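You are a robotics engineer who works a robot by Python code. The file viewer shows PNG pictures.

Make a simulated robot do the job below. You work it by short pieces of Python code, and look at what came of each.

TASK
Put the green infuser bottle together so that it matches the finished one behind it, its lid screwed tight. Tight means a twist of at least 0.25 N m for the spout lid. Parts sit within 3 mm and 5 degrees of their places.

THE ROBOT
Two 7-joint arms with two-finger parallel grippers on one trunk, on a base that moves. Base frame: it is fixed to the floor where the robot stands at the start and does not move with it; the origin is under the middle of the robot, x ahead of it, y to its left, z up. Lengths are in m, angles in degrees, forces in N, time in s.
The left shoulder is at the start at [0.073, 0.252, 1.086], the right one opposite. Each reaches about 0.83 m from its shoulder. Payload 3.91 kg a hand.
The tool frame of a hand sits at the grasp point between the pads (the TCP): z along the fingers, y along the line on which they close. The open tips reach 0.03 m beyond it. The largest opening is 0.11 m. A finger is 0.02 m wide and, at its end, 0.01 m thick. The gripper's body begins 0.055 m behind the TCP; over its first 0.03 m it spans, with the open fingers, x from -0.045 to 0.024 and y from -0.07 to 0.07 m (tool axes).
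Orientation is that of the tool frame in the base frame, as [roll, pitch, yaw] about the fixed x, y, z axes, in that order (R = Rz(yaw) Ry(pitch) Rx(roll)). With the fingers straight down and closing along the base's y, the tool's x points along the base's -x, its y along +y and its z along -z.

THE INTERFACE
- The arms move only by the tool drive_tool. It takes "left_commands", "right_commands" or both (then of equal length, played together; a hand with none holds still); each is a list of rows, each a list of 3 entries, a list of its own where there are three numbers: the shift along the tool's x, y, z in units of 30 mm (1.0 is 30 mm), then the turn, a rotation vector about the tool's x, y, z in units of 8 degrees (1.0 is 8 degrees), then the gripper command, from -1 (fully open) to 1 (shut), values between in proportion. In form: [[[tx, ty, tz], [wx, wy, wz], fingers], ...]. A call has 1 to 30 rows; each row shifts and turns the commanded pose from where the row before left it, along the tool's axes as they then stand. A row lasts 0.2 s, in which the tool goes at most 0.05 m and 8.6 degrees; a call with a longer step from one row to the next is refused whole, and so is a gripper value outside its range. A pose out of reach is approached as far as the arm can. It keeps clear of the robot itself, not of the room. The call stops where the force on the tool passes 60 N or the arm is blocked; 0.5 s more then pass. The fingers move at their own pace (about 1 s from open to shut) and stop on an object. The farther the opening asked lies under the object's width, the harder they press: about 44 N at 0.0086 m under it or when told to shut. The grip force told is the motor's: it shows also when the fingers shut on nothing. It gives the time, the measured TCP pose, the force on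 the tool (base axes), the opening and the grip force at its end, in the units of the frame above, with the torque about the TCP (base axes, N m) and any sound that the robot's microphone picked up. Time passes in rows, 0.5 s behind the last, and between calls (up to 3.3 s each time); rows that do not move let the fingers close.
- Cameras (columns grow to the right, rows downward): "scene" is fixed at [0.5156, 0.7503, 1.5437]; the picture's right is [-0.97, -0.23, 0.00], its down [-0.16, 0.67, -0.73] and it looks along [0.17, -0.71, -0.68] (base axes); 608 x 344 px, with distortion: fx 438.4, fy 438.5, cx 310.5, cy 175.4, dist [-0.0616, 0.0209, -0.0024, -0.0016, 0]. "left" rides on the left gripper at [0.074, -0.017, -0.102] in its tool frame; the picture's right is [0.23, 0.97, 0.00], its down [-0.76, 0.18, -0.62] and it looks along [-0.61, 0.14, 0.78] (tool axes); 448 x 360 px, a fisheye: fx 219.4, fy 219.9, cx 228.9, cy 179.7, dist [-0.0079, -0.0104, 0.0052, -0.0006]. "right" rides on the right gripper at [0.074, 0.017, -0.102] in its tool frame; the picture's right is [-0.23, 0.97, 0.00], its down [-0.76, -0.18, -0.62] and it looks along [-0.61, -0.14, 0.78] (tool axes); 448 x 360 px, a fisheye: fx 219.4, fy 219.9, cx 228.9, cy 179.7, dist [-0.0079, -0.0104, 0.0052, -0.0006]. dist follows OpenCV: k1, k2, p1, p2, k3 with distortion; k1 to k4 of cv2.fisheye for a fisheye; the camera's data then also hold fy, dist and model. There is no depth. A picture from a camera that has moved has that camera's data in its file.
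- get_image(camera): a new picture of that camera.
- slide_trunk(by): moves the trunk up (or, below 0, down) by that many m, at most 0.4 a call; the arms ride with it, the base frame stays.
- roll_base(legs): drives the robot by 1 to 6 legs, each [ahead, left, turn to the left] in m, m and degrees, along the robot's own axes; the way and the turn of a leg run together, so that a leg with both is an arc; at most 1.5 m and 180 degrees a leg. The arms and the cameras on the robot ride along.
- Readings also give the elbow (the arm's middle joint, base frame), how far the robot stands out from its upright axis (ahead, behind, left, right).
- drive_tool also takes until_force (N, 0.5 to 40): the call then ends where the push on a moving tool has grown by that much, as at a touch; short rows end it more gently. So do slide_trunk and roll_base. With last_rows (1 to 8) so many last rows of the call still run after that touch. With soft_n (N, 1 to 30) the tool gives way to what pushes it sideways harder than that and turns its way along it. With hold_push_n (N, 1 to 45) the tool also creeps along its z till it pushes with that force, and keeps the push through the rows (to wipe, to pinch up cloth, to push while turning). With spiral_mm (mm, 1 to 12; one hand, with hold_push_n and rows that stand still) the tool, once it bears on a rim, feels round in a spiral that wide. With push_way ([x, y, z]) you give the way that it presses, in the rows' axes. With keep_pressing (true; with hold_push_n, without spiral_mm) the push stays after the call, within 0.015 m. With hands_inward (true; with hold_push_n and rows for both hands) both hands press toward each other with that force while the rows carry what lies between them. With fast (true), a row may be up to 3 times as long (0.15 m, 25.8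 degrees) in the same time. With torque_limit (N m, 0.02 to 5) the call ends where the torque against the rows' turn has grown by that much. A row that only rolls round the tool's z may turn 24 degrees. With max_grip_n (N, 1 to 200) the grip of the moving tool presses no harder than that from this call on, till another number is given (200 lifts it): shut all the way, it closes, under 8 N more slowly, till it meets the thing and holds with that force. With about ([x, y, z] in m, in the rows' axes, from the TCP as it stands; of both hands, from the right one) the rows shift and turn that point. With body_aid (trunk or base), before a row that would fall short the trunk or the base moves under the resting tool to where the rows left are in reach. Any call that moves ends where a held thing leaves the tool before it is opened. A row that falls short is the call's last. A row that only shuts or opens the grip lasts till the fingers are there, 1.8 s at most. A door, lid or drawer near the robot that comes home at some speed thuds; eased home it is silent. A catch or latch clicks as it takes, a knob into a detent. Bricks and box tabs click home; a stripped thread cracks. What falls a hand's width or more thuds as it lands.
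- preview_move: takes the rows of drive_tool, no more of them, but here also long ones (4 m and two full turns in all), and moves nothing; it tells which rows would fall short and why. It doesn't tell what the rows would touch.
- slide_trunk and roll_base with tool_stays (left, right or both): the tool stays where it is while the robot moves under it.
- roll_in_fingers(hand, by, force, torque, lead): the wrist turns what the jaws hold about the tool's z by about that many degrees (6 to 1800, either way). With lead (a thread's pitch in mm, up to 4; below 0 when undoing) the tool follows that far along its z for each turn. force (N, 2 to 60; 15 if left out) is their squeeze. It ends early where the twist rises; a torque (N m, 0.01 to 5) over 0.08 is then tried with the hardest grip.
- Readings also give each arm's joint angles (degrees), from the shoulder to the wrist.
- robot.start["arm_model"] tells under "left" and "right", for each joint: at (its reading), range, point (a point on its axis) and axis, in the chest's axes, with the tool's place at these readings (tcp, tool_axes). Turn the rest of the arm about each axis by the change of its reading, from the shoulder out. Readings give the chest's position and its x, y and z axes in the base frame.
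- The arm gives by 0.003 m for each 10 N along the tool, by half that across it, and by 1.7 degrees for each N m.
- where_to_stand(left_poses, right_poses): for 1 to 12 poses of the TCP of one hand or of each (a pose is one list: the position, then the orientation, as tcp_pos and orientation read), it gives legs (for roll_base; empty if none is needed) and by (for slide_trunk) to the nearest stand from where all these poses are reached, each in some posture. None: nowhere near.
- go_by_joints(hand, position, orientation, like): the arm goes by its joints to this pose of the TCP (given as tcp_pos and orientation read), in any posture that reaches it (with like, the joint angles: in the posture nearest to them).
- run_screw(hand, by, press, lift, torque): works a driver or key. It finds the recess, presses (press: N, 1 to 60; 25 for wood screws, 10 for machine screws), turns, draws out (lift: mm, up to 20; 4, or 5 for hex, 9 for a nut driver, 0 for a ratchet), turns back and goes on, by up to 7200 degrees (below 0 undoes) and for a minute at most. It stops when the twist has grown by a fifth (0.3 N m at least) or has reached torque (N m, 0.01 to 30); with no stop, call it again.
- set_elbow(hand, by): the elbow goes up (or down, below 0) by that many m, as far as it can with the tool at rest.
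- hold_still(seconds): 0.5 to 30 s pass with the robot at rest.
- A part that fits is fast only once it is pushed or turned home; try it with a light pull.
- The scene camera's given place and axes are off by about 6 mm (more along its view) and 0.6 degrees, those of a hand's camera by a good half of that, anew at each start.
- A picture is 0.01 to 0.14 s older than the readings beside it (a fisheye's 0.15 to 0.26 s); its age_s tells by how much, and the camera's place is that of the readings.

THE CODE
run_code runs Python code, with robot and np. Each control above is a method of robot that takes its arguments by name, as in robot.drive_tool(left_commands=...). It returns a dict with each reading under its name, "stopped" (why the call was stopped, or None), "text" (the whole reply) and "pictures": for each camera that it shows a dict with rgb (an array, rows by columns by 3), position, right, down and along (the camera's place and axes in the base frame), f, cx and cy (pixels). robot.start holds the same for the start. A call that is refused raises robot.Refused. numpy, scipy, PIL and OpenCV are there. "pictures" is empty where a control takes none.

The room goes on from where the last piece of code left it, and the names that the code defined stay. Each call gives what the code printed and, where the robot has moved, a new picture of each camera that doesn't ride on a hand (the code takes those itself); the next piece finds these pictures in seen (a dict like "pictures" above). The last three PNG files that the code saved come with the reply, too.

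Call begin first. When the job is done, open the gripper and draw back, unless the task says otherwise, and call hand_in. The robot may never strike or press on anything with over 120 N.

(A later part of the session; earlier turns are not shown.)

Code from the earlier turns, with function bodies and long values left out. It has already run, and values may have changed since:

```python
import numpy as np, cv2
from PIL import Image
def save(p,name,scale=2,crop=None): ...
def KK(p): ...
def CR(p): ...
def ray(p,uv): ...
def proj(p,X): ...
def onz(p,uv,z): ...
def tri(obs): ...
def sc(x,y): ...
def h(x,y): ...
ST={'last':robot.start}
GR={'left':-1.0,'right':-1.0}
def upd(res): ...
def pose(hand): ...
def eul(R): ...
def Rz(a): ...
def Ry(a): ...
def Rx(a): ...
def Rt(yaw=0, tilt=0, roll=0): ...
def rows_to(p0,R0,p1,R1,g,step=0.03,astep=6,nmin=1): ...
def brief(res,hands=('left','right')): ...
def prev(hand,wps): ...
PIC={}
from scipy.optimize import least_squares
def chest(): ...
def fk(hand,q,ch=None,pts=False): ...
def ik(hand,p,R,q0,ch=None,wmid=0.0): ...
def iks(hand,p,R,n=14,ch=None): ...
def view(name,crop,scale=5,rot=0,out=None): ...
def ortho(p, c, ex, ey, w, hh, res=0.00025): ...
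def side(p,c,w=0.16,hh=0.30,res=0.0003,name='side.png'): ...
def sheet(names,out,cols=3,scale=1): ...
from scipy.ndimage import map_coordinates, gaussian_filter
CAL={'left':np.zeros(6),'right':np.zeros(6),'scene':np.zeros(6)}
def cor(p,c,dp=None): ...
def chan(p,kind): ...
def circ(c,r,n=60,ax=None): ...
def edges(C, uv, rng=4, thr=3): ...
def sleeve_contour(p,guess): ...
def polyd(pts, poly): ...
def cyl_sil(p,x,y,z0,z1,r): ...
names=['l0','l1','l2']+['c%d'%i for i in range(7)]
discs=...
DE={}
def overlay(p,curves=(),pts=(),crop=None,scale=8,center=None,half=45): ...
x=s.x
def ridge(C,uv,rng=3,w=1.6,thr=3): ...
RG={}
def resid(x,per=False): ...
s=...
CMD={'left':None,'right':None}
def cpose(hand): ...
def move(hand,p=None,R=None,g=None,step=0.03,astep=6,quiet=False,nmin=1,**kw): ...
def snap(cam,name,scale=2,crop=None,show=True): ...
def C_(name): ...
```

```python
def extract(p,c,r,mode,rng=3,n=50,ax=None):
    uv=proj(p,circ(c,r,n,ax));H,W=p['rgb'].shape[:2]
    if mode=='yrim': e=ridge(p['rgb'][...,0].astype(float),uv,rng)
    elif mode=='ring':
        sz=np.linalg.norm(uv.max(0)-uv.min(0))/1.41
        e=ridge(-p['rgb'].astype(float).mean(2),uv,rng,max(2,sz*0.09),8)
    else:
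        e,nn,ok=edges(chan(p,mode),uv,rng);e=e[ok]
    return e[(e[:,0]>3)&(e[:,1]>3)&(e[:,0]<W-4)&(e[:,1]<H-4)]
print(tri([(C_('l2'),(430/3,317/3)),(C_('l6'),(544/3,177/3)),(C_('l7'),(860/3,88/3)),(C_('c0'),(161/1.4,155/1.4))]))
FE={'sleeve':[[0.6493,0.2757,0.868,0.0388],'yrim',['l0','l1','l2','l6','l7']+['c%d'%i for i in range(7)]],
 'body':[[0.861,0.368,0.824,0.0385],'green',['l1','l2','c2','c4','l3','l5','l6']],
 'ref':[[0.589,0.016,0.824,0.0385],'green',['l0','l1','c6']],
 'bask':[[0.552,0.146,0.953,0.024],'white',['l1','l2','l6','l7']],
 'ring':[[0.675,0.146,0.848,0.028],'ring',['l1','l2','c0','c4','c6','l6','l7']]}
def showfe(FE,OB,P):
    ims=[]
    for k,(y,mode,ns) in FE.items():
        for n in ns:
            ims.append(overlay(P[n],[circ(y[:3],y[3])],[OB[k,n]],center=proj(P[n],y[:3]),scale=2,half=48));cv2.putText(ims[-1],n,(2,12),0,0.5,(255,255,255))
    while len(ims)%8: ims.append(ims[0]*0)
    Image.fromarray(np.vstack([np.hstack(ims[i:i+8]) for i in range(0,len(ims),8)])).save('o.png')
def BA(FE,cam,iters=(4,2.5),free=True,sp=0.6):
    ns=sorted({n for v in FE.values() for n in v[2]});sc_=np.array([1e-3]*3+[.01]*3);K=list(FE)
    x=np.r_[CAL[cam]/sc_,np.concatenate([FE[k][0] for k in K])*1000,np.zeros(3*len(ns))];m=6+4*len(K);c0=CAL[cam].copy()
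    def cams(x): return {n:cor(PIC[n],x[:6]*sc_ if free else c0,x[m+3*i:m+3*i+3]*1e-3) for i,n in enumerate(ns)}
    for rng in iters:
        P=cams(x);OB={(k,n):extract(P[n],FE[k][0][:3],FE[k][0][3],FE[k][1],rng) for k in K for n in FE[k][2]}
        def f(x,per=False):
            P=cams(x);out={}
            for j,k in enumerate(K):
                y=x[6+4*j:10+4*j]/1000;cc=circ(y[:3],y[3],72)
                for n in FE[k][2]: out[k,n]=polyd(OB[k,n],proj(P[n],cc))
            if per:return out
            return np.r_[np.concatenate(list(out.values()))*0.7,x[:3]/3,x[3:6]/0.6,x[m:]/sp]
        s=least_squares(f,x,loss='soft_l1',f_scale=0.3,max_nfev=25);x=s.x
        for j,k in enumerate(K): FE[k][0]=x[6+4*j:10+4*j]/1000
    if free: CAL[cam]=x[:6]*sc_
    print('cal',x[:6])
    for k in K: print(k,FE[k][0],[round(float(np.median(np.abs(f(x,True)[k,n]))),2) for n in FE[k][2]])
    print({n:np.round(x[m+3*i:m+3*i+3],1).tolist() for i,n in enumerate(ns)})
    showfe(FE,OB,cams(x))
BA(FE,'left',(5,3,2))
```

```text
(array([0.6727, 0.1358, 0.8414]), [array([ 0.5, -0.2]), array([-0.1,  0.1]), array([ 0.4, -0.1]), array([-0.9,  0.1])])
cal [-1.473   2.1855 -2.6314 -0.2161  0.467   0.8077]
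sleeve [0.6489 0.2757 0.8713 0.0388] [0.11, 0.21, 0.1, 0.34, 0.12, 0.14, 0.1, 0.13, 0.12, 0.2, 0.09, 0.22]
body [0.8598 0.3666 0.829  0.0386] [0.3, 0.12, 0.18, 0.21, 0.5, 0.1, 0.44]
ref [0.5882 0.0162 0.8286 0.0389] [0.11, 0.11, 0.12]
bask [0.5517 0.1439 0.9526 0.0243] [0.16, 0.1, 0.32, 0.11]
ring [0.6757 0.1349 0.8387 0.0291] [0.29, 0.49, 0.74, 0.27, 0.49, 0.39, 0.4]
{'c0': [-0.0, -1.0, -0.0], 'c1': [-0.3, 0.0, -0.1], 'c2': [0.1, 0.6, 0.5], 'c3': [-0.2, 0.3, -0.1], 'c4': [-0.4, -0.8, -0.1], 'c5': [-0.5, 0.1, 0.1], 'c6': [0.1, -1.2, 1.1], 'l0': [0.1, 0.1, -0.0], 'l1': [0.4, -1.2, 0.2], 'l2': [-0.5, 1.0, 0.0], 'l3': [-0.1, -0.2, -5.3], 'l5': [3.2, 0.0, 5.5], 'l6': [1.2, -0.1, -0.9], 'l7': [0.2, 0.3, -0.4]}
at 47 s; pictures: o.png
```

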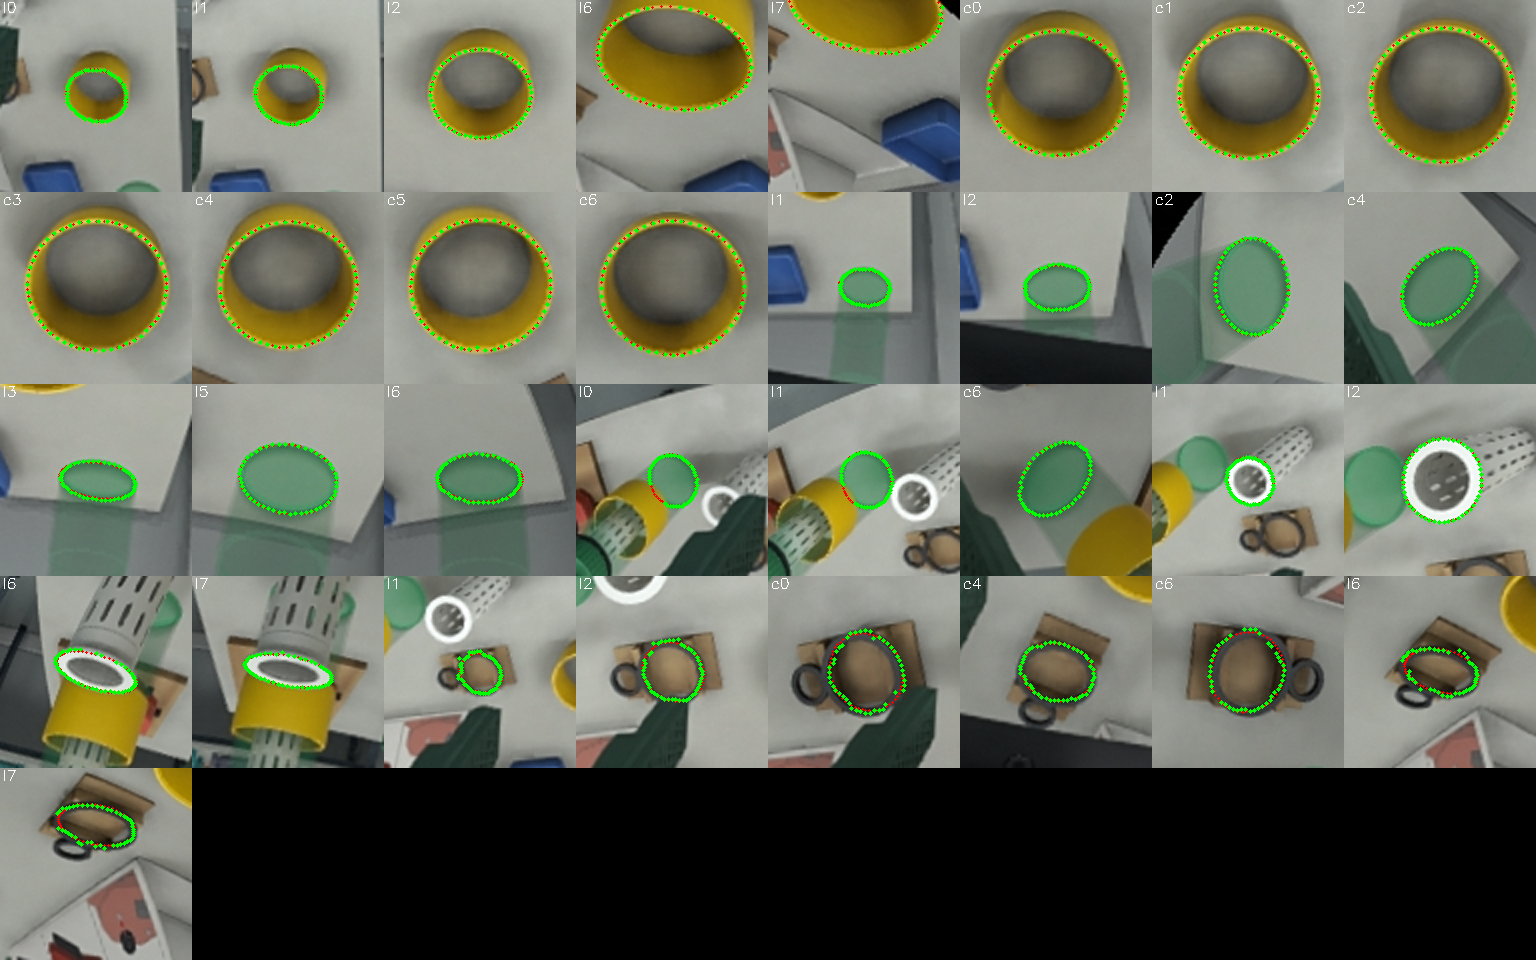

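```python
def snap(cam,name,scale=2,crop=None,show=True,wait=0.6):
    if wait: upd(robot.hold_still(seconds=wait))
    p=robot.get_image(camera=cam)['pictures'][cam]
    if cam!='scene': p['tcp']=pose(cam);p['cmd']=CMD[cam]
    p['cam']=cam;PIC[name]=p
    if show: save(p,name+'.png',scale,crop)
    return p
snap('left','l7',show=False)
move('left',[0.62,0.30,1.02],Rt(-45,45,0),quiet=True);snap('left','l6',show=False)
move('left',[0.60,0.30,0.98],Rt(0,35,0),quiet=True);snap('left','l3',show=False)
move('left',[0.74,0.34,1.03],Rt(15,35,0),quiet=True);snap('left','l5',show=False)
move('left',[0.74,0.34,1.07],Rt(15,58,0),quiet=True);snap('left','l4',show=False)
move('left',[0.66,0.24,1.02],Rt(-45,20,0),quiet=True);snap('left','l8',show=False)
move('left',[0.66,0.18,0.94],Rt(-60,15,0));snap('left','l9',3)
sheet(['l3','l4','l5','l6','l7','l8'],'sh.png',3,1.3)
```

```text
t 60.8 stopped: None
  left [0.6572, 0.1821, 0.9409] [179.7, 15.1, 120.2] F [0.9, 0.4, 1.1] T [-0.02, 0.02, 0.01] w 0.1099 gf 0.1 
    q [103.4, 25.2, -87.5, 58.2, 91.4, -72.2, -27.9] elb [0.3597, 0.3664, 1.152]
  >> left joints allow a turn about the tool's z of: [140.0, -200.0]
  err mm [-2.8  2.1  0.9]
at 61 s; pictures: scene, l9.png, sh.png
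```

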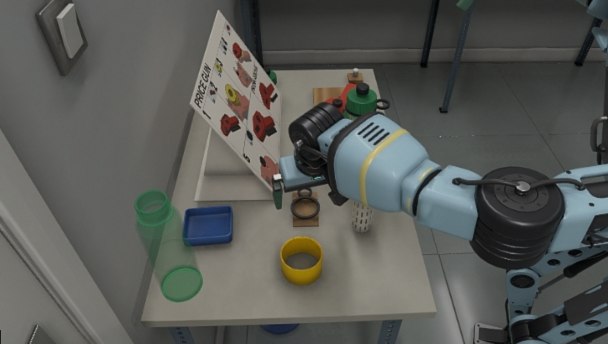

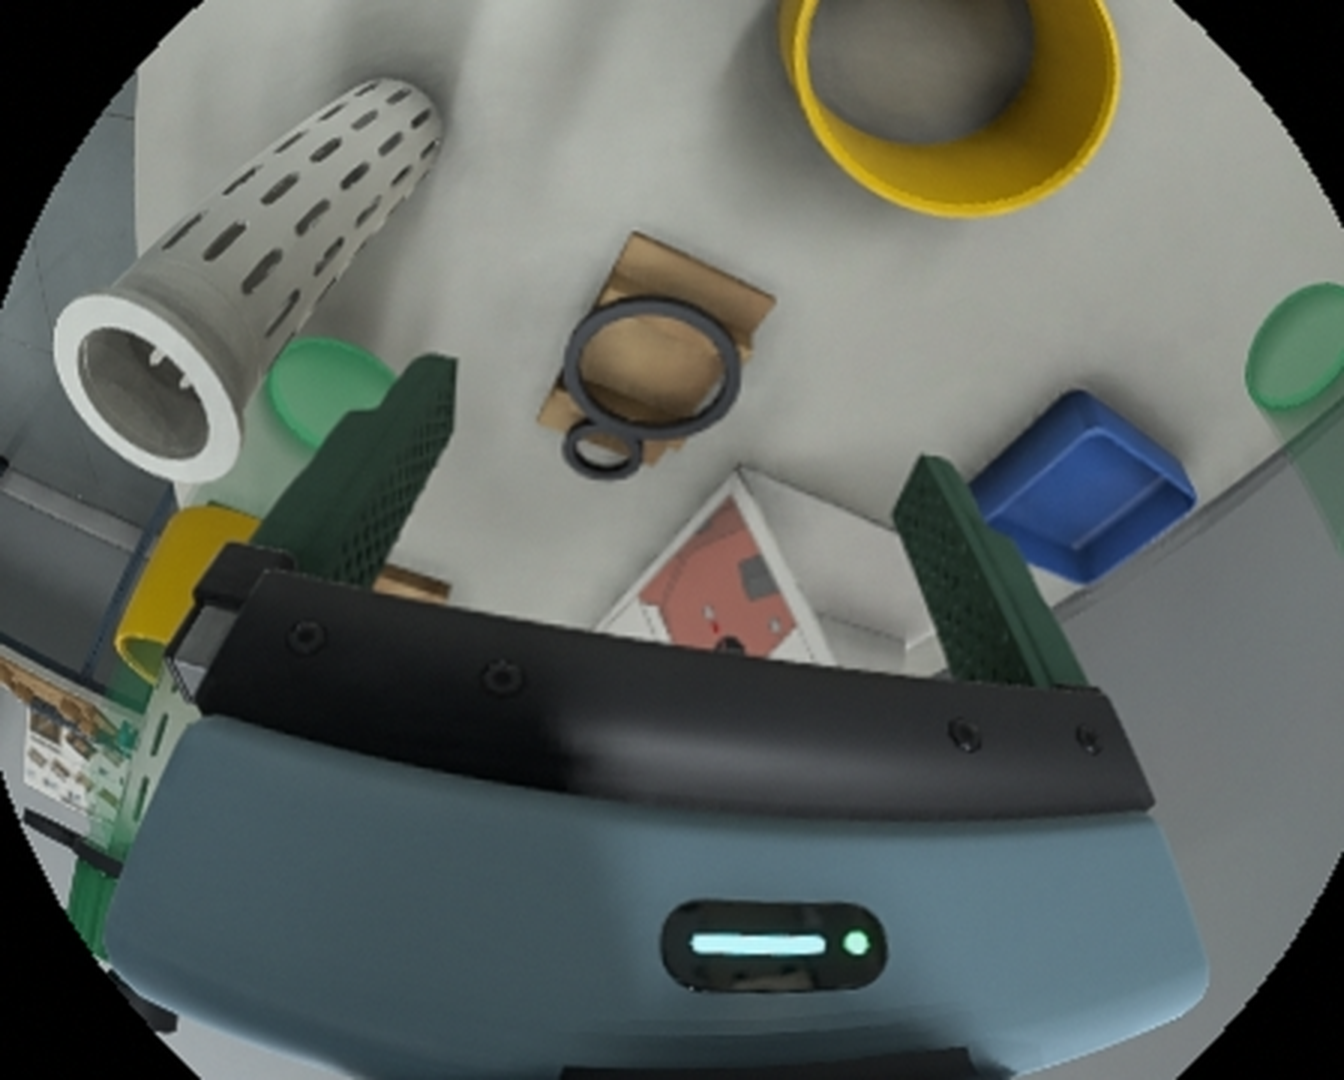

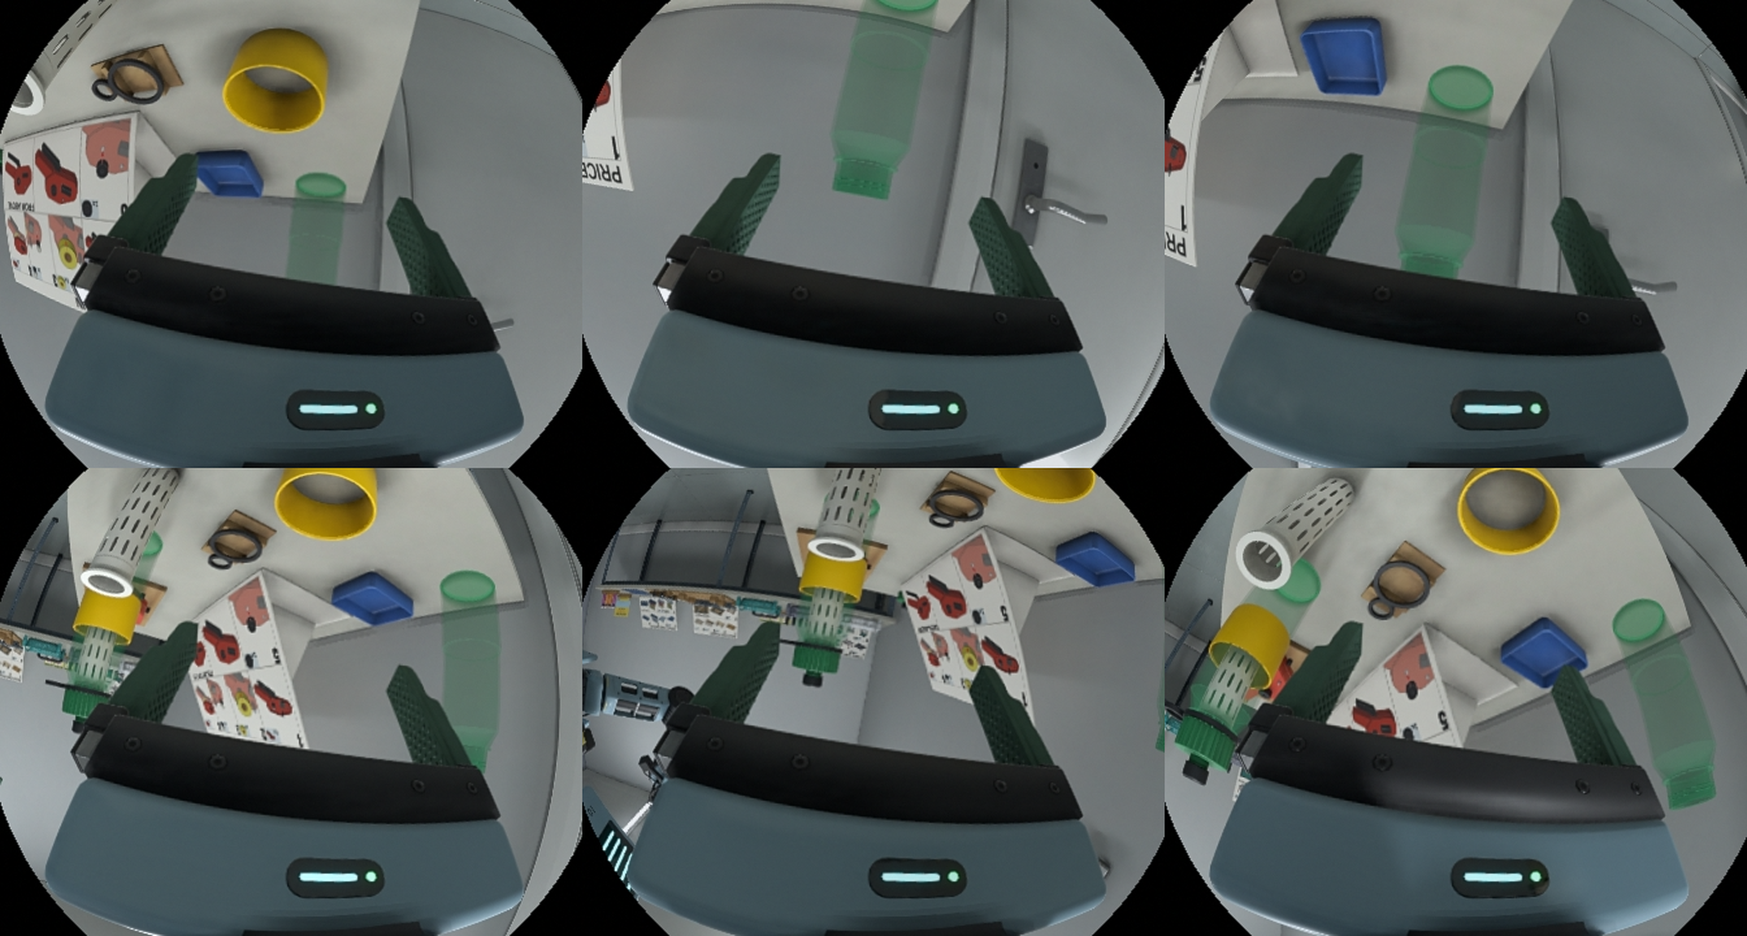

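```python
move('left',[0.62,0.27,1.05],Rt(-20,15,0),quiet=True)
def extract(p,c,r,mode,rng=3,n=50,ax=None):
    uv=proj(p,circ(c,r,n,ax));H,W=p['rgb'].shape[:2]
    if mode=='yrim': e=ridge(p['rgb'][...,0].astype(float),uv,rng)
    elif mode=='ring':
        sz=np.linalg.norm(uv.max(0)-uv.min(0))/1.41;im=p['rgb'].astype(float)
        e=ridge(gaussian_filter(-(im[...,0]*2-im[...,2]),max(0.7,sz*0.03)),uv,rng,max(2,sz*0.09),8)
    else:
        e,nn,ok=edges(chan(p,mode),uv,rng);e=e[ok]
    return e[(e[:,0]>3)&(e[:,1]>3)&(e[:,0]<W-4)&(e[:,1]<H-4)]
FE={'sleeve':[[0.6489,0.2757,0.871,0.0388],'yrim',['l0','l3','l6','l8','l9']+['c%d'%i for i in range(1,7)]],
 'body':[[0.860,0.367,0.828,0.0385],'green',['c2','c4','l3','l5','l6','l8']],
 'ref':[[0.588,0.016,0.828,0.0385],'green',['l0','c6']],
 'bask':[[0.552,0.144,0.953,0.024],'white',['l6','l7','l8','l9']],
 'ring':[[0.673,0.1358,0.8414,0.028],'ring',['c4','c6','l3','l6','l7','l8','l9']]}
BA(FE,'left',(4,3,2))
```

```text
cal [-1.7555  1.2815 -1.3096 -0.2691  0.5396  0.7154]
sleeve [0.649  0.2756 0.8703 0.0388] [0.19, 0.11, 0.06, 0.12, 0.24, 0.1, 0.11, 0.11, 0.16, 0.11, 0.2]
body [0.8615 0.3676 0.8252 0.0388] [0.09, 0.19, 0.29, 0.09, 0.2, 0.1]
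ref [0.5886 0.0164 0.8274 0.0389] [0.11, 0.09]
bask [0.5523 0.1442 0.9521 0.0242] [0.11, 0.12, 0.07, 0.11]
ring [0.6761 0.1343 0.8387 0.0287] [0.12, 0.48, 0.19, 0.21, 0.13, 0.18, 0.17]
{'c1': [-0.4, -0.1, -0.1], 'c2': [0.2, 0.2, 0.6], 'c3': [-0.2, 0.2, -0.1], 'c4': [-0.2, -0.6, -0.4], 'c5': [-0.2, 0.1, 0.1], 'c6': [0.2, -1.4, 0.9], 'l0': [-0.0, 0.0, -0.1], 'l3': [0.2, 0.4, 1.0], 'l5': [0.3, -0.2, 0.2], 'l6': [-0.1, -0.0, -1.1], 'l7': [0.0, 0.3, -0.5], 'l8': [0.2, -0.5, 0.1], 'l9': [-0.1, 0.1, -0.4]}
at 63 s; pictures: scene, o.png
```

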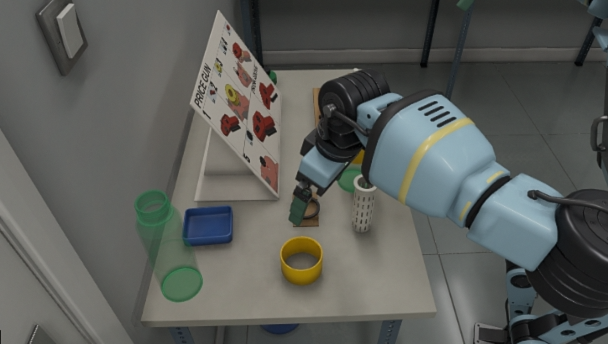

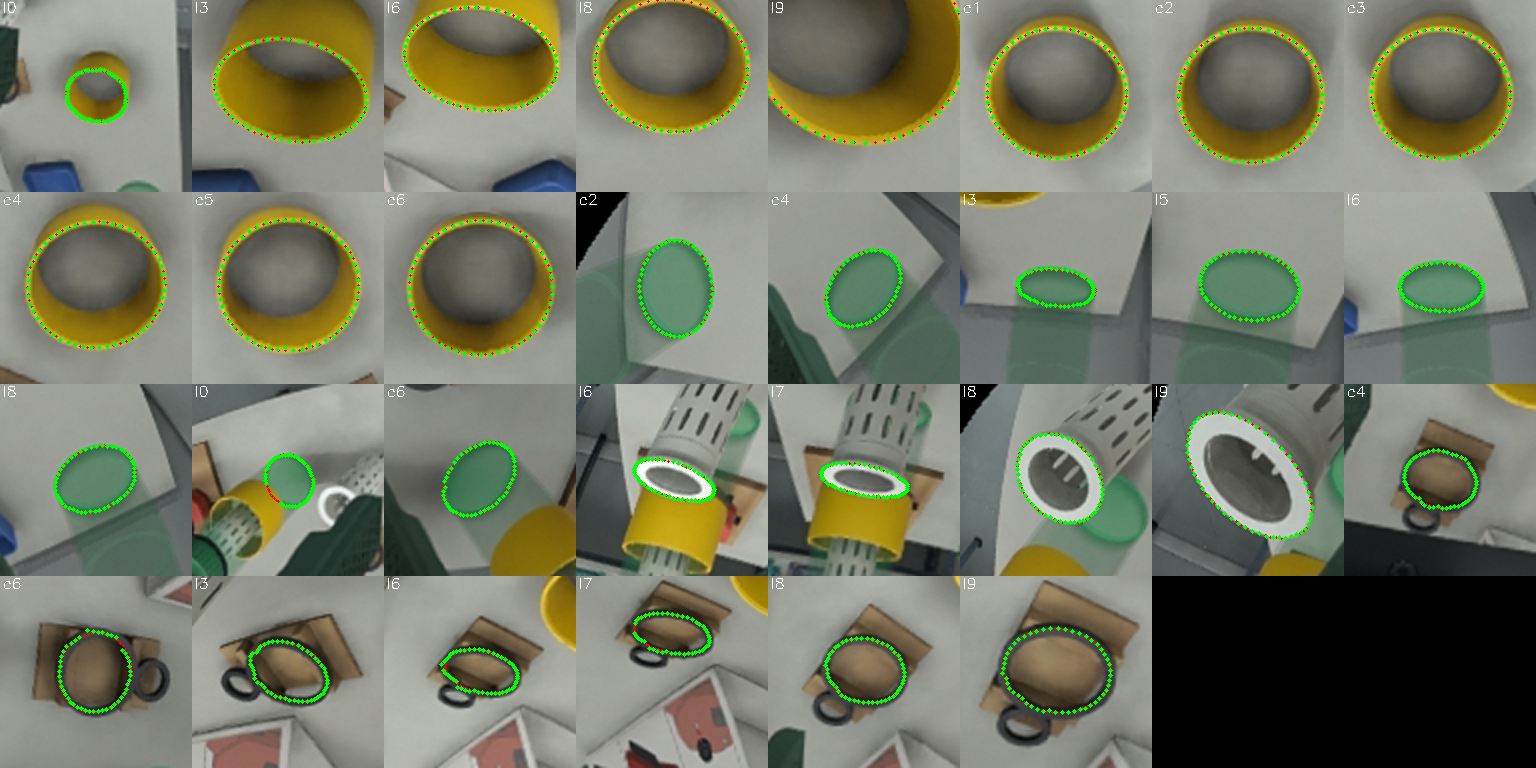

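```python
a=side(C_('l4'),[0.8615,0.3676,0.95],w=0.12,name=None);b=side(C_('l7'),[0.5886,0.0164,0.95],w=0.14,name=None);c=side(C_('l6'),[0.5523,0.1442,0.95],w=0.10,name=None);d=side(C_('l3'),[0.649,0.2756,0.95],w=0.12,name=None)
Image.fromarray(np.hstack([a,b,c,d])).save('side.png')
ZT=0.823
print('front-left corner',tri([(C_('l0'),h(457,100)),(C_('c5'),((742-627)/1.4,(682-504)/1.4))]))
print('back-left corner',tri([(C_('l6'),((524)/1.3,(601-468)/1.3)),(C_('c4'),((561)/1.4,(697-504)/1.4)),(C_('l5'),((1503-1165)/1.3,128/1.3))]))
im=ortho(C_('l9'),[0.6761,0.1343,0.840],[0,-1,0],[1,0,0],0.14,0.14,0.0002).copy()
for rr in (0.025,0.031): cv2.circle(im,(350,350),int(rr/0.0002),(255,0,0),1)
im2=ortho(C_('c6'),[0.6761,0.1343,0.840],[0,-1,0],[1,0,0],0.14,0.14,0.0002).copy()
for rr in (0.025,0.031): cv2.circle(im2,(350,350),int(rr/0.0002),(255,0,0),1)
Image.fromarray(np.hstack([im,im2])).save('o.png')
```

```text
front-left corner (array([0.3873, 0.3122, 0.8197]), [array([-0.4, -0. ]), array([-0.3, -0.4])])
back-left corner (array([0.8928, 0.4516, 0.8269]), [array([-0.4, -1.2]), array([0. , 1.8]), array([1.5, 0.4])])
at 63 s; pictures: side.png, o.png
```

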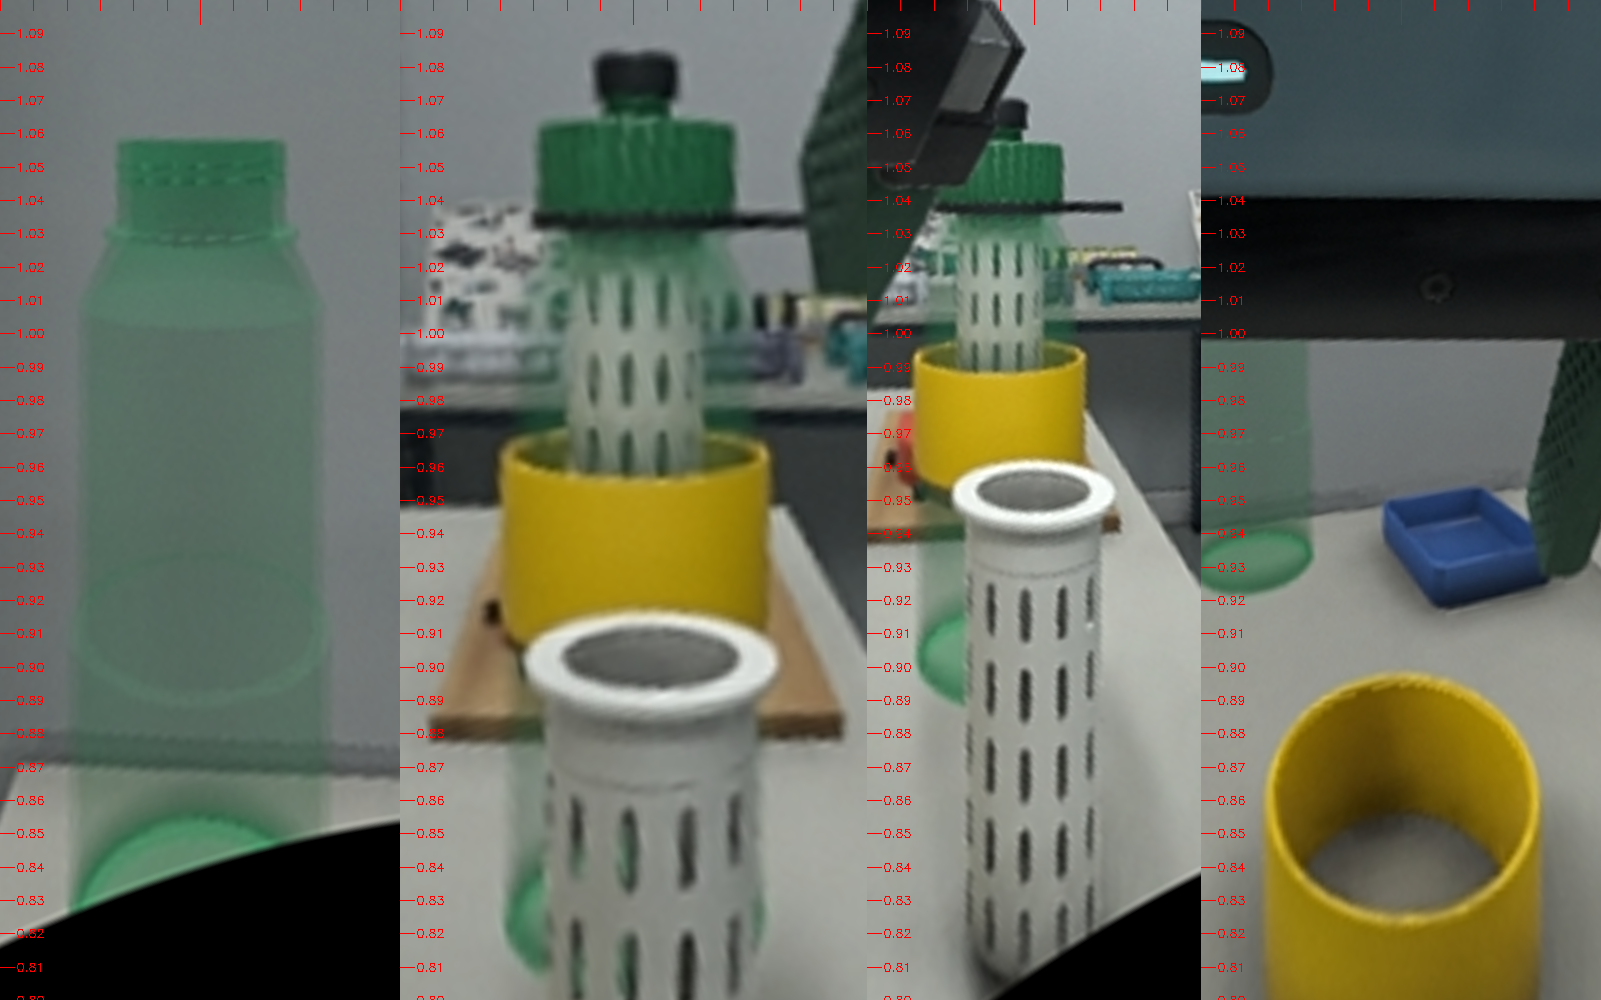

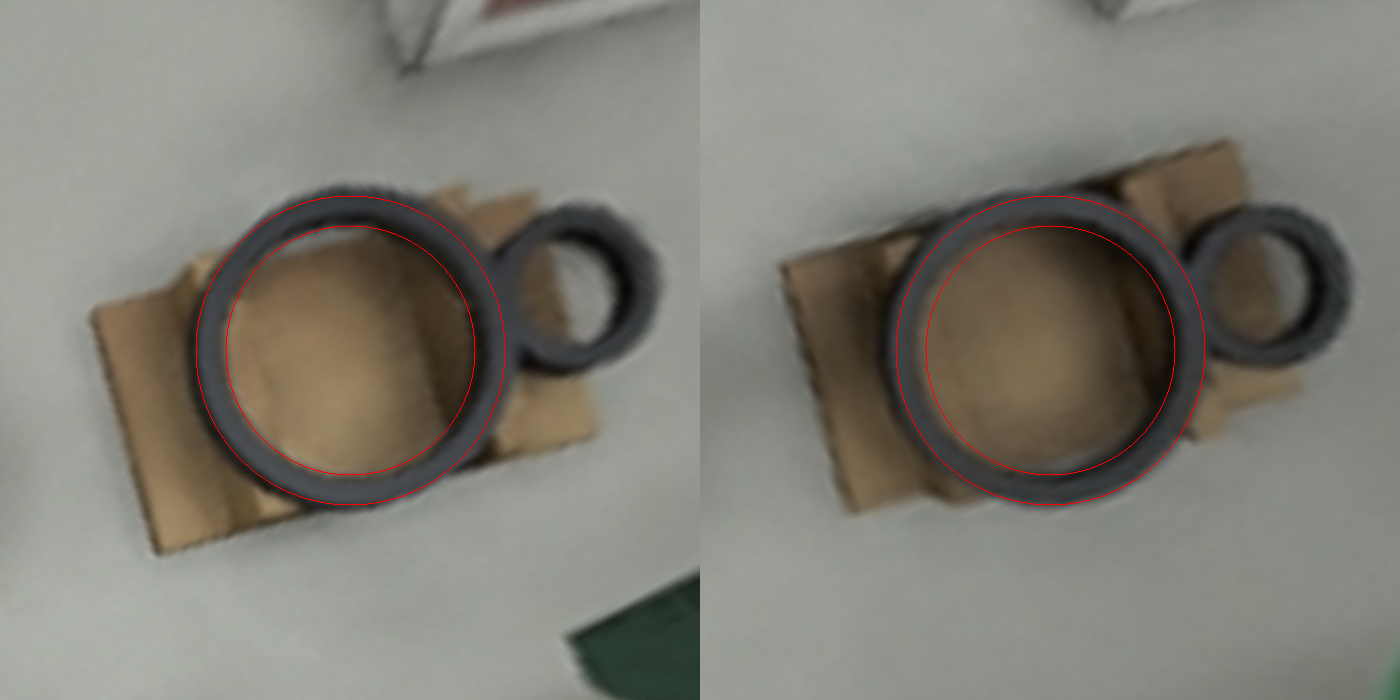

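```python
O=np.array([0.3873,0.3122,0]);TH=15.3;U=np.array([np.cos(np.radians(TH)),np.sin(np.radians(TH)),0]);V=np.array([-U[1],U[0],0]);Z=np.array([0,0,1.])
def T(u,v,z=0): return O+u*U+v*V+z*Z
def toT(p): p=np.array(p,float);return np.array([(p-O)@U,(p-O)@V,p[2]])
move('left',[0.50,0.42,1.05],Rt(0,10,0),quiet=True)
move('left',[0.42,0.48,0.95],Rt(-90,0,0));snap('left','m1',3)
```

```text
t 68.5 stopped: None
  left [0.4206, 0.482, 0.9496] [179.8, 0.0, 90.0] F [0.1, 0.4, -0.4] T [-0.02, 0.01, -0.01] w 0.1099 gf 0.1 
    q [104.7, 80.8, -92.7, 104.3, 86.9, -81.9, -66.3] elb [0.1286, 0.5757, 1.1848]
  >> left joints allow a turn about the tool's z of: [100.0, -230.0]
  err mm [ 0.6  2.  -0.4]
at 69 s; pictures: scene, m1.png
```

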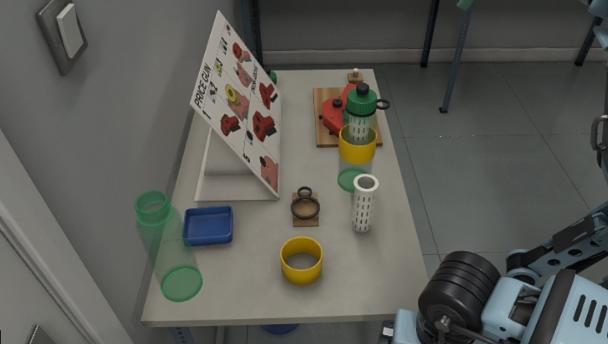

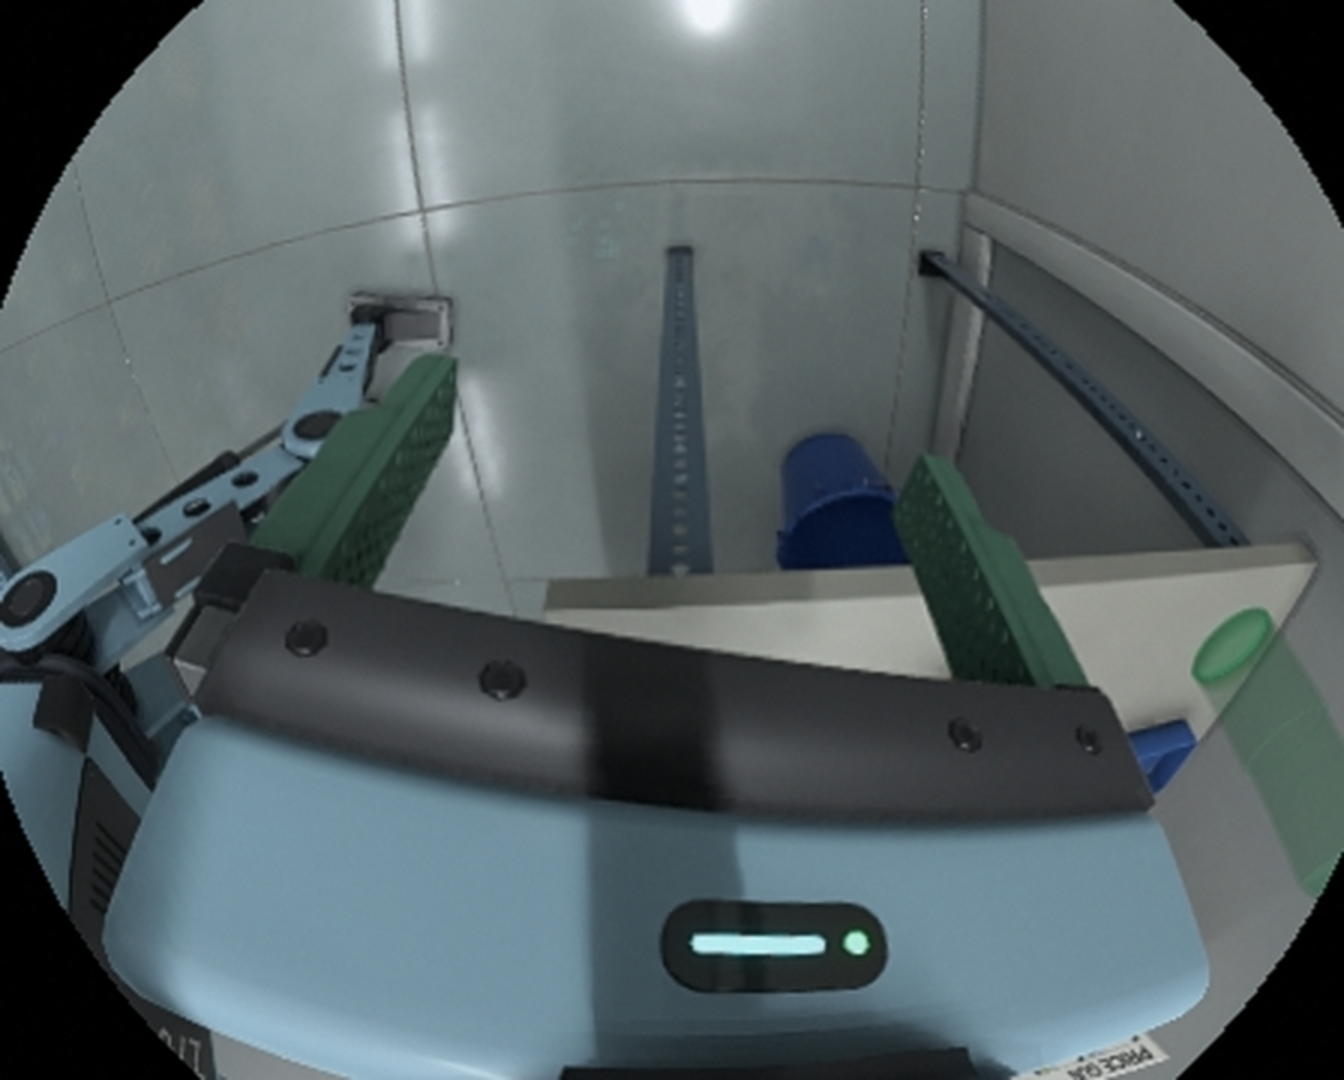

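```python
move('left',[0.42,0.48,1.08],Rt(-20,20,0),quiet=True)
CMD['right']=None
move('right',[0.33,-0.33,1.12],Rt(0,20,0))
def chest_at(x,y,hd):
    cp,cR=chest();bx,by,bh=ST['last']['robot x, y, heading'];Rr=Rz(hd-bh)
    return Rr@(cp-[bx,by,0])+[x,y,0],Rr@cR
B=T(-0.30,-0.24);print(B);ch=chest_at(B[0],B[1],15.3)
for nm,P,R in [('sleeve',[0.643,0.276,0.859],Rt(-5,68,180)),('body hi',[0.856,0.367,1.11],Rt(10,68,180)),('body lo',[0.856,0.367,0.95],Rt(10,68,180)),('ring',[0.677,0.134,0.868],Rt(-74.7,0,0)),('W hi',[0.649,0.29,1.2],Rt(-30,0,0)),('basket',[0.552,0.144,0.97],Rt(-74.7,0,0))]:
    print(nm);iks('left',P,R,8,ch)
```

```text
t 74.1 stopped: None
  right [0.3344, -0.3245, 1.1231] [179.6, 20.3, -179.6] F [-0.5, 1.3, -0.1] T [0.06, -0.02, -0.02] w 0.1098 gf 0.1 
    q [108.6, 82.7, -62.4, 144.0, -86.6, 95.2, -119.6] elb [0.1133, -0.5785, 1.2121]
  >> right hand out of reach, approached as far as the arm can: row 8 (row 8: joint 4 at its end (1 is at the shoulder); short by 0.007 m and 0.0 degrees)
  >> right joints allow a turn about the tool's z of: [290.0, -50.0]
  err mm [4.4 5.5 3.1]
[0.1613 0.0015 0.    ]
sleeve
[ 61.  44. -78. 108. -19. -44. -98.] margin 36 elbow [0.2555 0.5029 1.0047]
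[ 70.  44. -89. 108. 159.  46.  91.] margin 5 elbow [0.2758 0.5113 1.0306]
body hi
[ 106.   29.  -86.   74.   29.  -45. -115.] margin 52 elbow [0.4014 0.4637 1.1779]
[ 73. -15.   9.  74.  -8. -58. 170.] margin 2 elbow [0.4286 0.2516 1.0277]
body lo
[  89.   24.  -83.   64.    7.  -35. -103.] margin 47 elbow [0.398  0.437  1.0855]
[ 63. -16.  16.  64.  -5. -37. 161.] margin 7 elbow [0.3939 0.2353 0.9803]
ring
[ 96.   5. -93.  67.  79. -81. -27.] margin 28 elbow [0.4534 0.3393 1.1142]
[ 85.   4. -75.  67.  62. -91. -30.] margin 24 elbow [0.4385 0.3298 1.0651]
[ 97.   5. -96.  67. -99.  79. 154.] margin 18 elbow [0.4554 0.3391 1.1218]
W hi
[ 135.   25.  -97.   75.  111. -100.    5.] margin 15 elbow [0.3868 0.4405 1.3278]
[ 156.   16. -134.   75.  -40.   81.  172.] margin 0 elbow [0.3572 0.387  1.4158]
[ 125.   25.  -79.   75.  -81.  110. -172.] margin 0 elbow [0.4035 0.4436 1.2828]
basket
[112.  20. -99. 107.  89. -82.  -3.] margin 33 elbow [0.4295 0.4236 1.2053]
[  84.   17.  -68.  107. -111.  110.  172.] margin 0 elbow [0.4107 0.4016 1.0654]
at 74 s; pictures: scene
```

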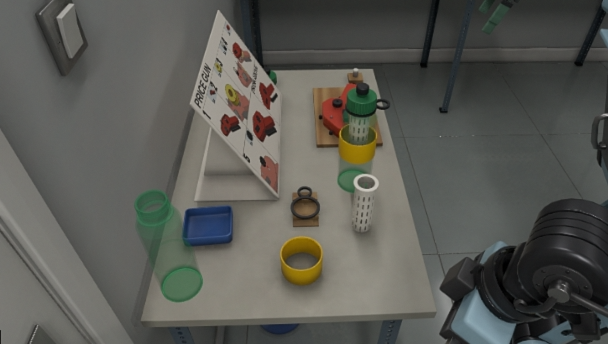

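```python
move('right',[0.35,-0.35,1.13],Rt(0,20,0),quiet=True)
res=upd(robot.roll_base(legs=[[0.162,0,0],[0,0,15.2]]));brief(res);print(res['robot x, y, heading'],res['stands out'],res['chest position'])
CMD['left']=None;CMD['right']=None
prev('left',[([0.52,0.38,1.08],Rt(-5,45,90)),([0.56,0.30,1.0],Rt(-5,68,179)),([0.643,0.276,0.859],Rt(-5,68,180))])
```

```text
t 77.3 stopped: None
  left [0.4396, 0.5736, 1.0796] [-179.9, 20.1, 175.0] F [0.8, 0.7, 0.0] T [0.02, 0.03, 0.01] w 0.1099 gf 0.0 
    q [110.0, 91.4, -79.1, 112.5, 93.9, -80.1, 1.4] elb [0.0683, 0.5838, 1.2028]
  right [0.5907, -0.2417, 1.1323] [179.7, 20.5, -164.5] F [-0.3, 0.5, -0.9] T [0.02, -0.03, 0.01] w 0.1098 gf 0.0 
    q [108.3, 83.4, -61.8, 138.6, -86.7, 95.6, -125.6] elb [0.4173, -0.5312, 1.2077]
[0.1569, -0.0046, 15.2] [0.46, 0.28, 0.648, 0.649] [0.1864, 0.007, 1.204]
13 rows: every row is in reach
at 77 s; pictures: scene
```

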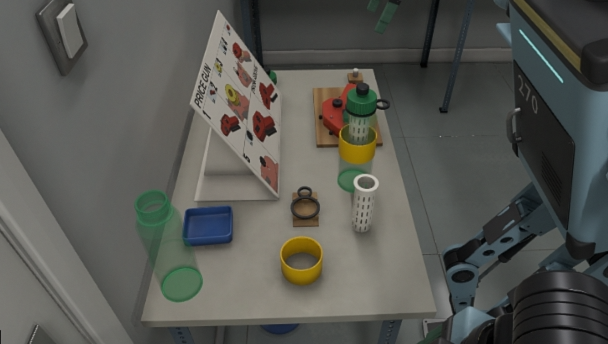

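```python
SL=np.array([0.649,0.2756,0.8703])
RS=Rt(-5,68,180)
move('left',[0.55,0.40,1.08],Rt(-5,45,90),quiet=True)
move('left',[0.60,0.31,1.02],RS)
move('left',[0.60,0.28,0.93],RS)
p=snap('left','a1',show=False)
def fitc(name,c,r,mode,rngs=(5,2.5),fixz=True,fixr=True,ax=None,cam=None):
    p=cam or C_(name);c=np.array(c,float)
    for rng in rngs:
        e=extract(p,c,r,mode,rng,60,ax)
        def f(x):
            cc=c+np.r_[x[:2],0 if fixz else x[2]]*1e-3;return np.r_[polyd(e,proj(p,circ(cc,r+(0 if fixr else x[3]*1e-3),90,ax))),x[2:]*0.01]
        s=least_squares(f,np.zeros(4),loss='soft_l1',f_scale=0.3);c=c+np.r_[s.x[:2],0 if fixz else s.x[2]]*1e-3;r=r+(0 if fixr else s.x[3]*1e-3)
    return c,r,round(float(np.median(np.abs(s.fun[:-2]))),2),e
def shown(name,curves=(),pts=(),scale=3,crop=(0,0,448,360),out='o.png'):
    Image.fromarray(overlay(C_(name),curves,pts,crop=crop,scale=scale)).save(out)
c,r_,m,e=fitc('a1',SL,0.0388,'yrim');print(c,r_,m);print(fitc('a1',SL,0.0388,'yrim',fixz=False)[:3])
shown('a1',[circ(c,r_)],[e])
```

```text
t 84.4 stopped: None
  left [0.5999, 0.3087, 1.0228] [-180.0, -68.4, -4.9] F [-0.1, -0.1, 0.8] T [0.01, 0.02, -0.01] w 0.1099 gf 0.0 
    q [100.5, 60.0, -101.2, 132.8, 2.0, -53.5, -92.4] elb [0.2474, 0.5676, 1.1579]
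  >> left joints allow a turn about the tool's z of: [110.0, -360.0]
  err mm [-0.1 -1.3  2.8]
t 85.7 stopped: None
  left [0.6014, 0.2808, 0.93] [179.6, -68.5, -4.4] F [0.2, -0.3, -0.2] T [-0.02, -0.03, -0.02] w 0.1099 gf 0.1 
    q [87.8, 51.8, -104.1, 124.8, -15.4, -56.0, -83.7] elb [0.2751, 0.546, 1.1012]
  >> left joints allow a turn about the tool's z of: [120.0, -330.0]
  err mm [1.4 0.8 0. ]
[0.6498 0.2766 0.8703] 0.0388 0.13
(array([0.6495, 0.2767, 0.8708]), 0.0388, 0.12)
at 86 s; pictures: scene, o.png
```

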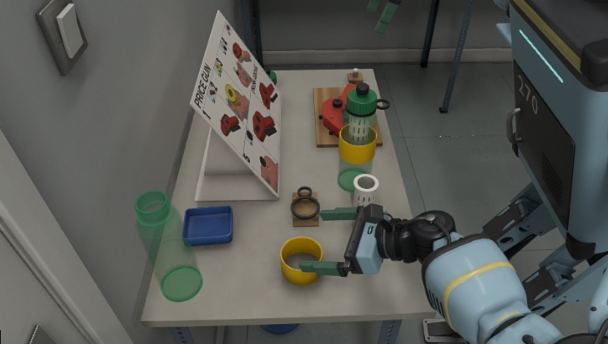

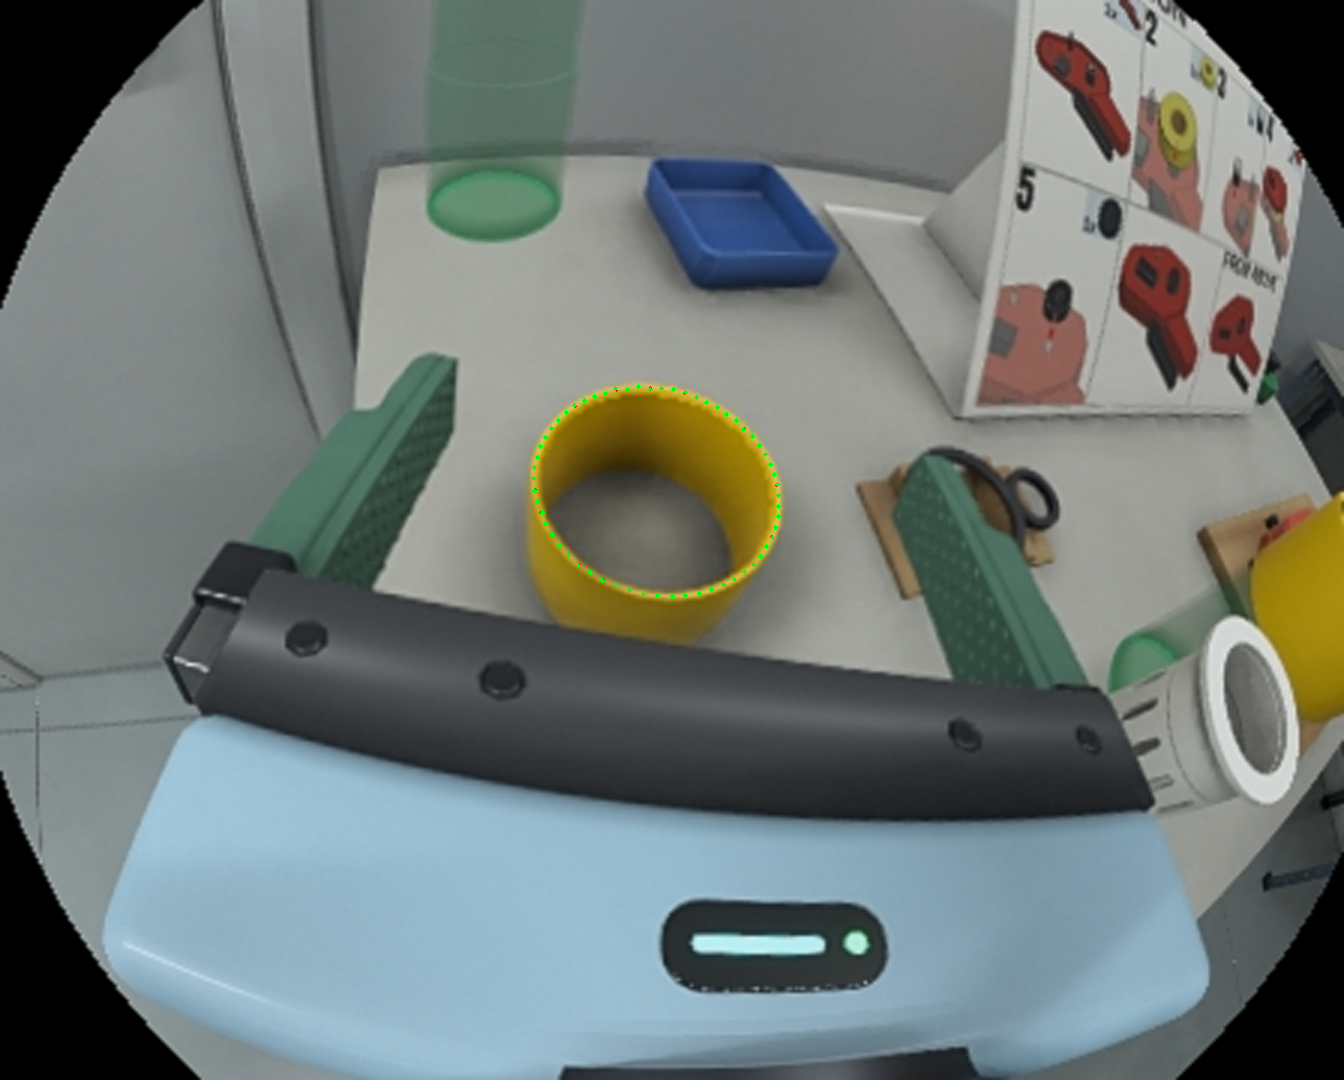

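```python
SL=np.array([0.6492,0.276,0.8705])
hd=np.array([np.cos(np.radians(-5)),np.sin(np.radians(-5)),0])
G=np.r_[SL[:2],0.859]-0.006*hd
move('left',G+[-0.01,0,0.035],RS,quiet=True)
move('left',G,RS,step=0.008,until_force=5)
snap('left','a2',show=False);print(fitc('a2',SL,0.0388,'yrim',fixz=False)[:3])
def grip(hand,g,n=None,rows=1):
    GR[hand]=g;kw={} if n is None else {'max_grip_n':n}
    res=upd(robot.drive_tool(**{hand+'_commands':[[[0,0,0],[0,0,0],g]]*rows},**kw));brief(res,(hand,));return res
def gw(w): return float(np.clip(1-2*w/0.11,-1,1))
save(PIC['a2'],'a2.png',2)
```

```text
t 88.9 stopped: None
  left [0.6438, 0.2764, 0.8593] [179.6, -68.4, -4.5] F [0.3, 0.1, -0.1] T [0.02, 0.02, -0.01] w 0.1099 gf 0.1 
    q [80.9, 43.4, -102.7, 107.7, -22.9, -49.2, -77.9] elb [0.2993, 0.5139, 1.0636]
  >> left joints allow a turn about the tool's z of: [130.0, -300.0]
  err mm [ 0.6 -0.1  0.3]
(array([0.6474, 0.2763, 0.8699]), 0.0388, 0.13)
at 90 s; pictures: scene, a2.png
```

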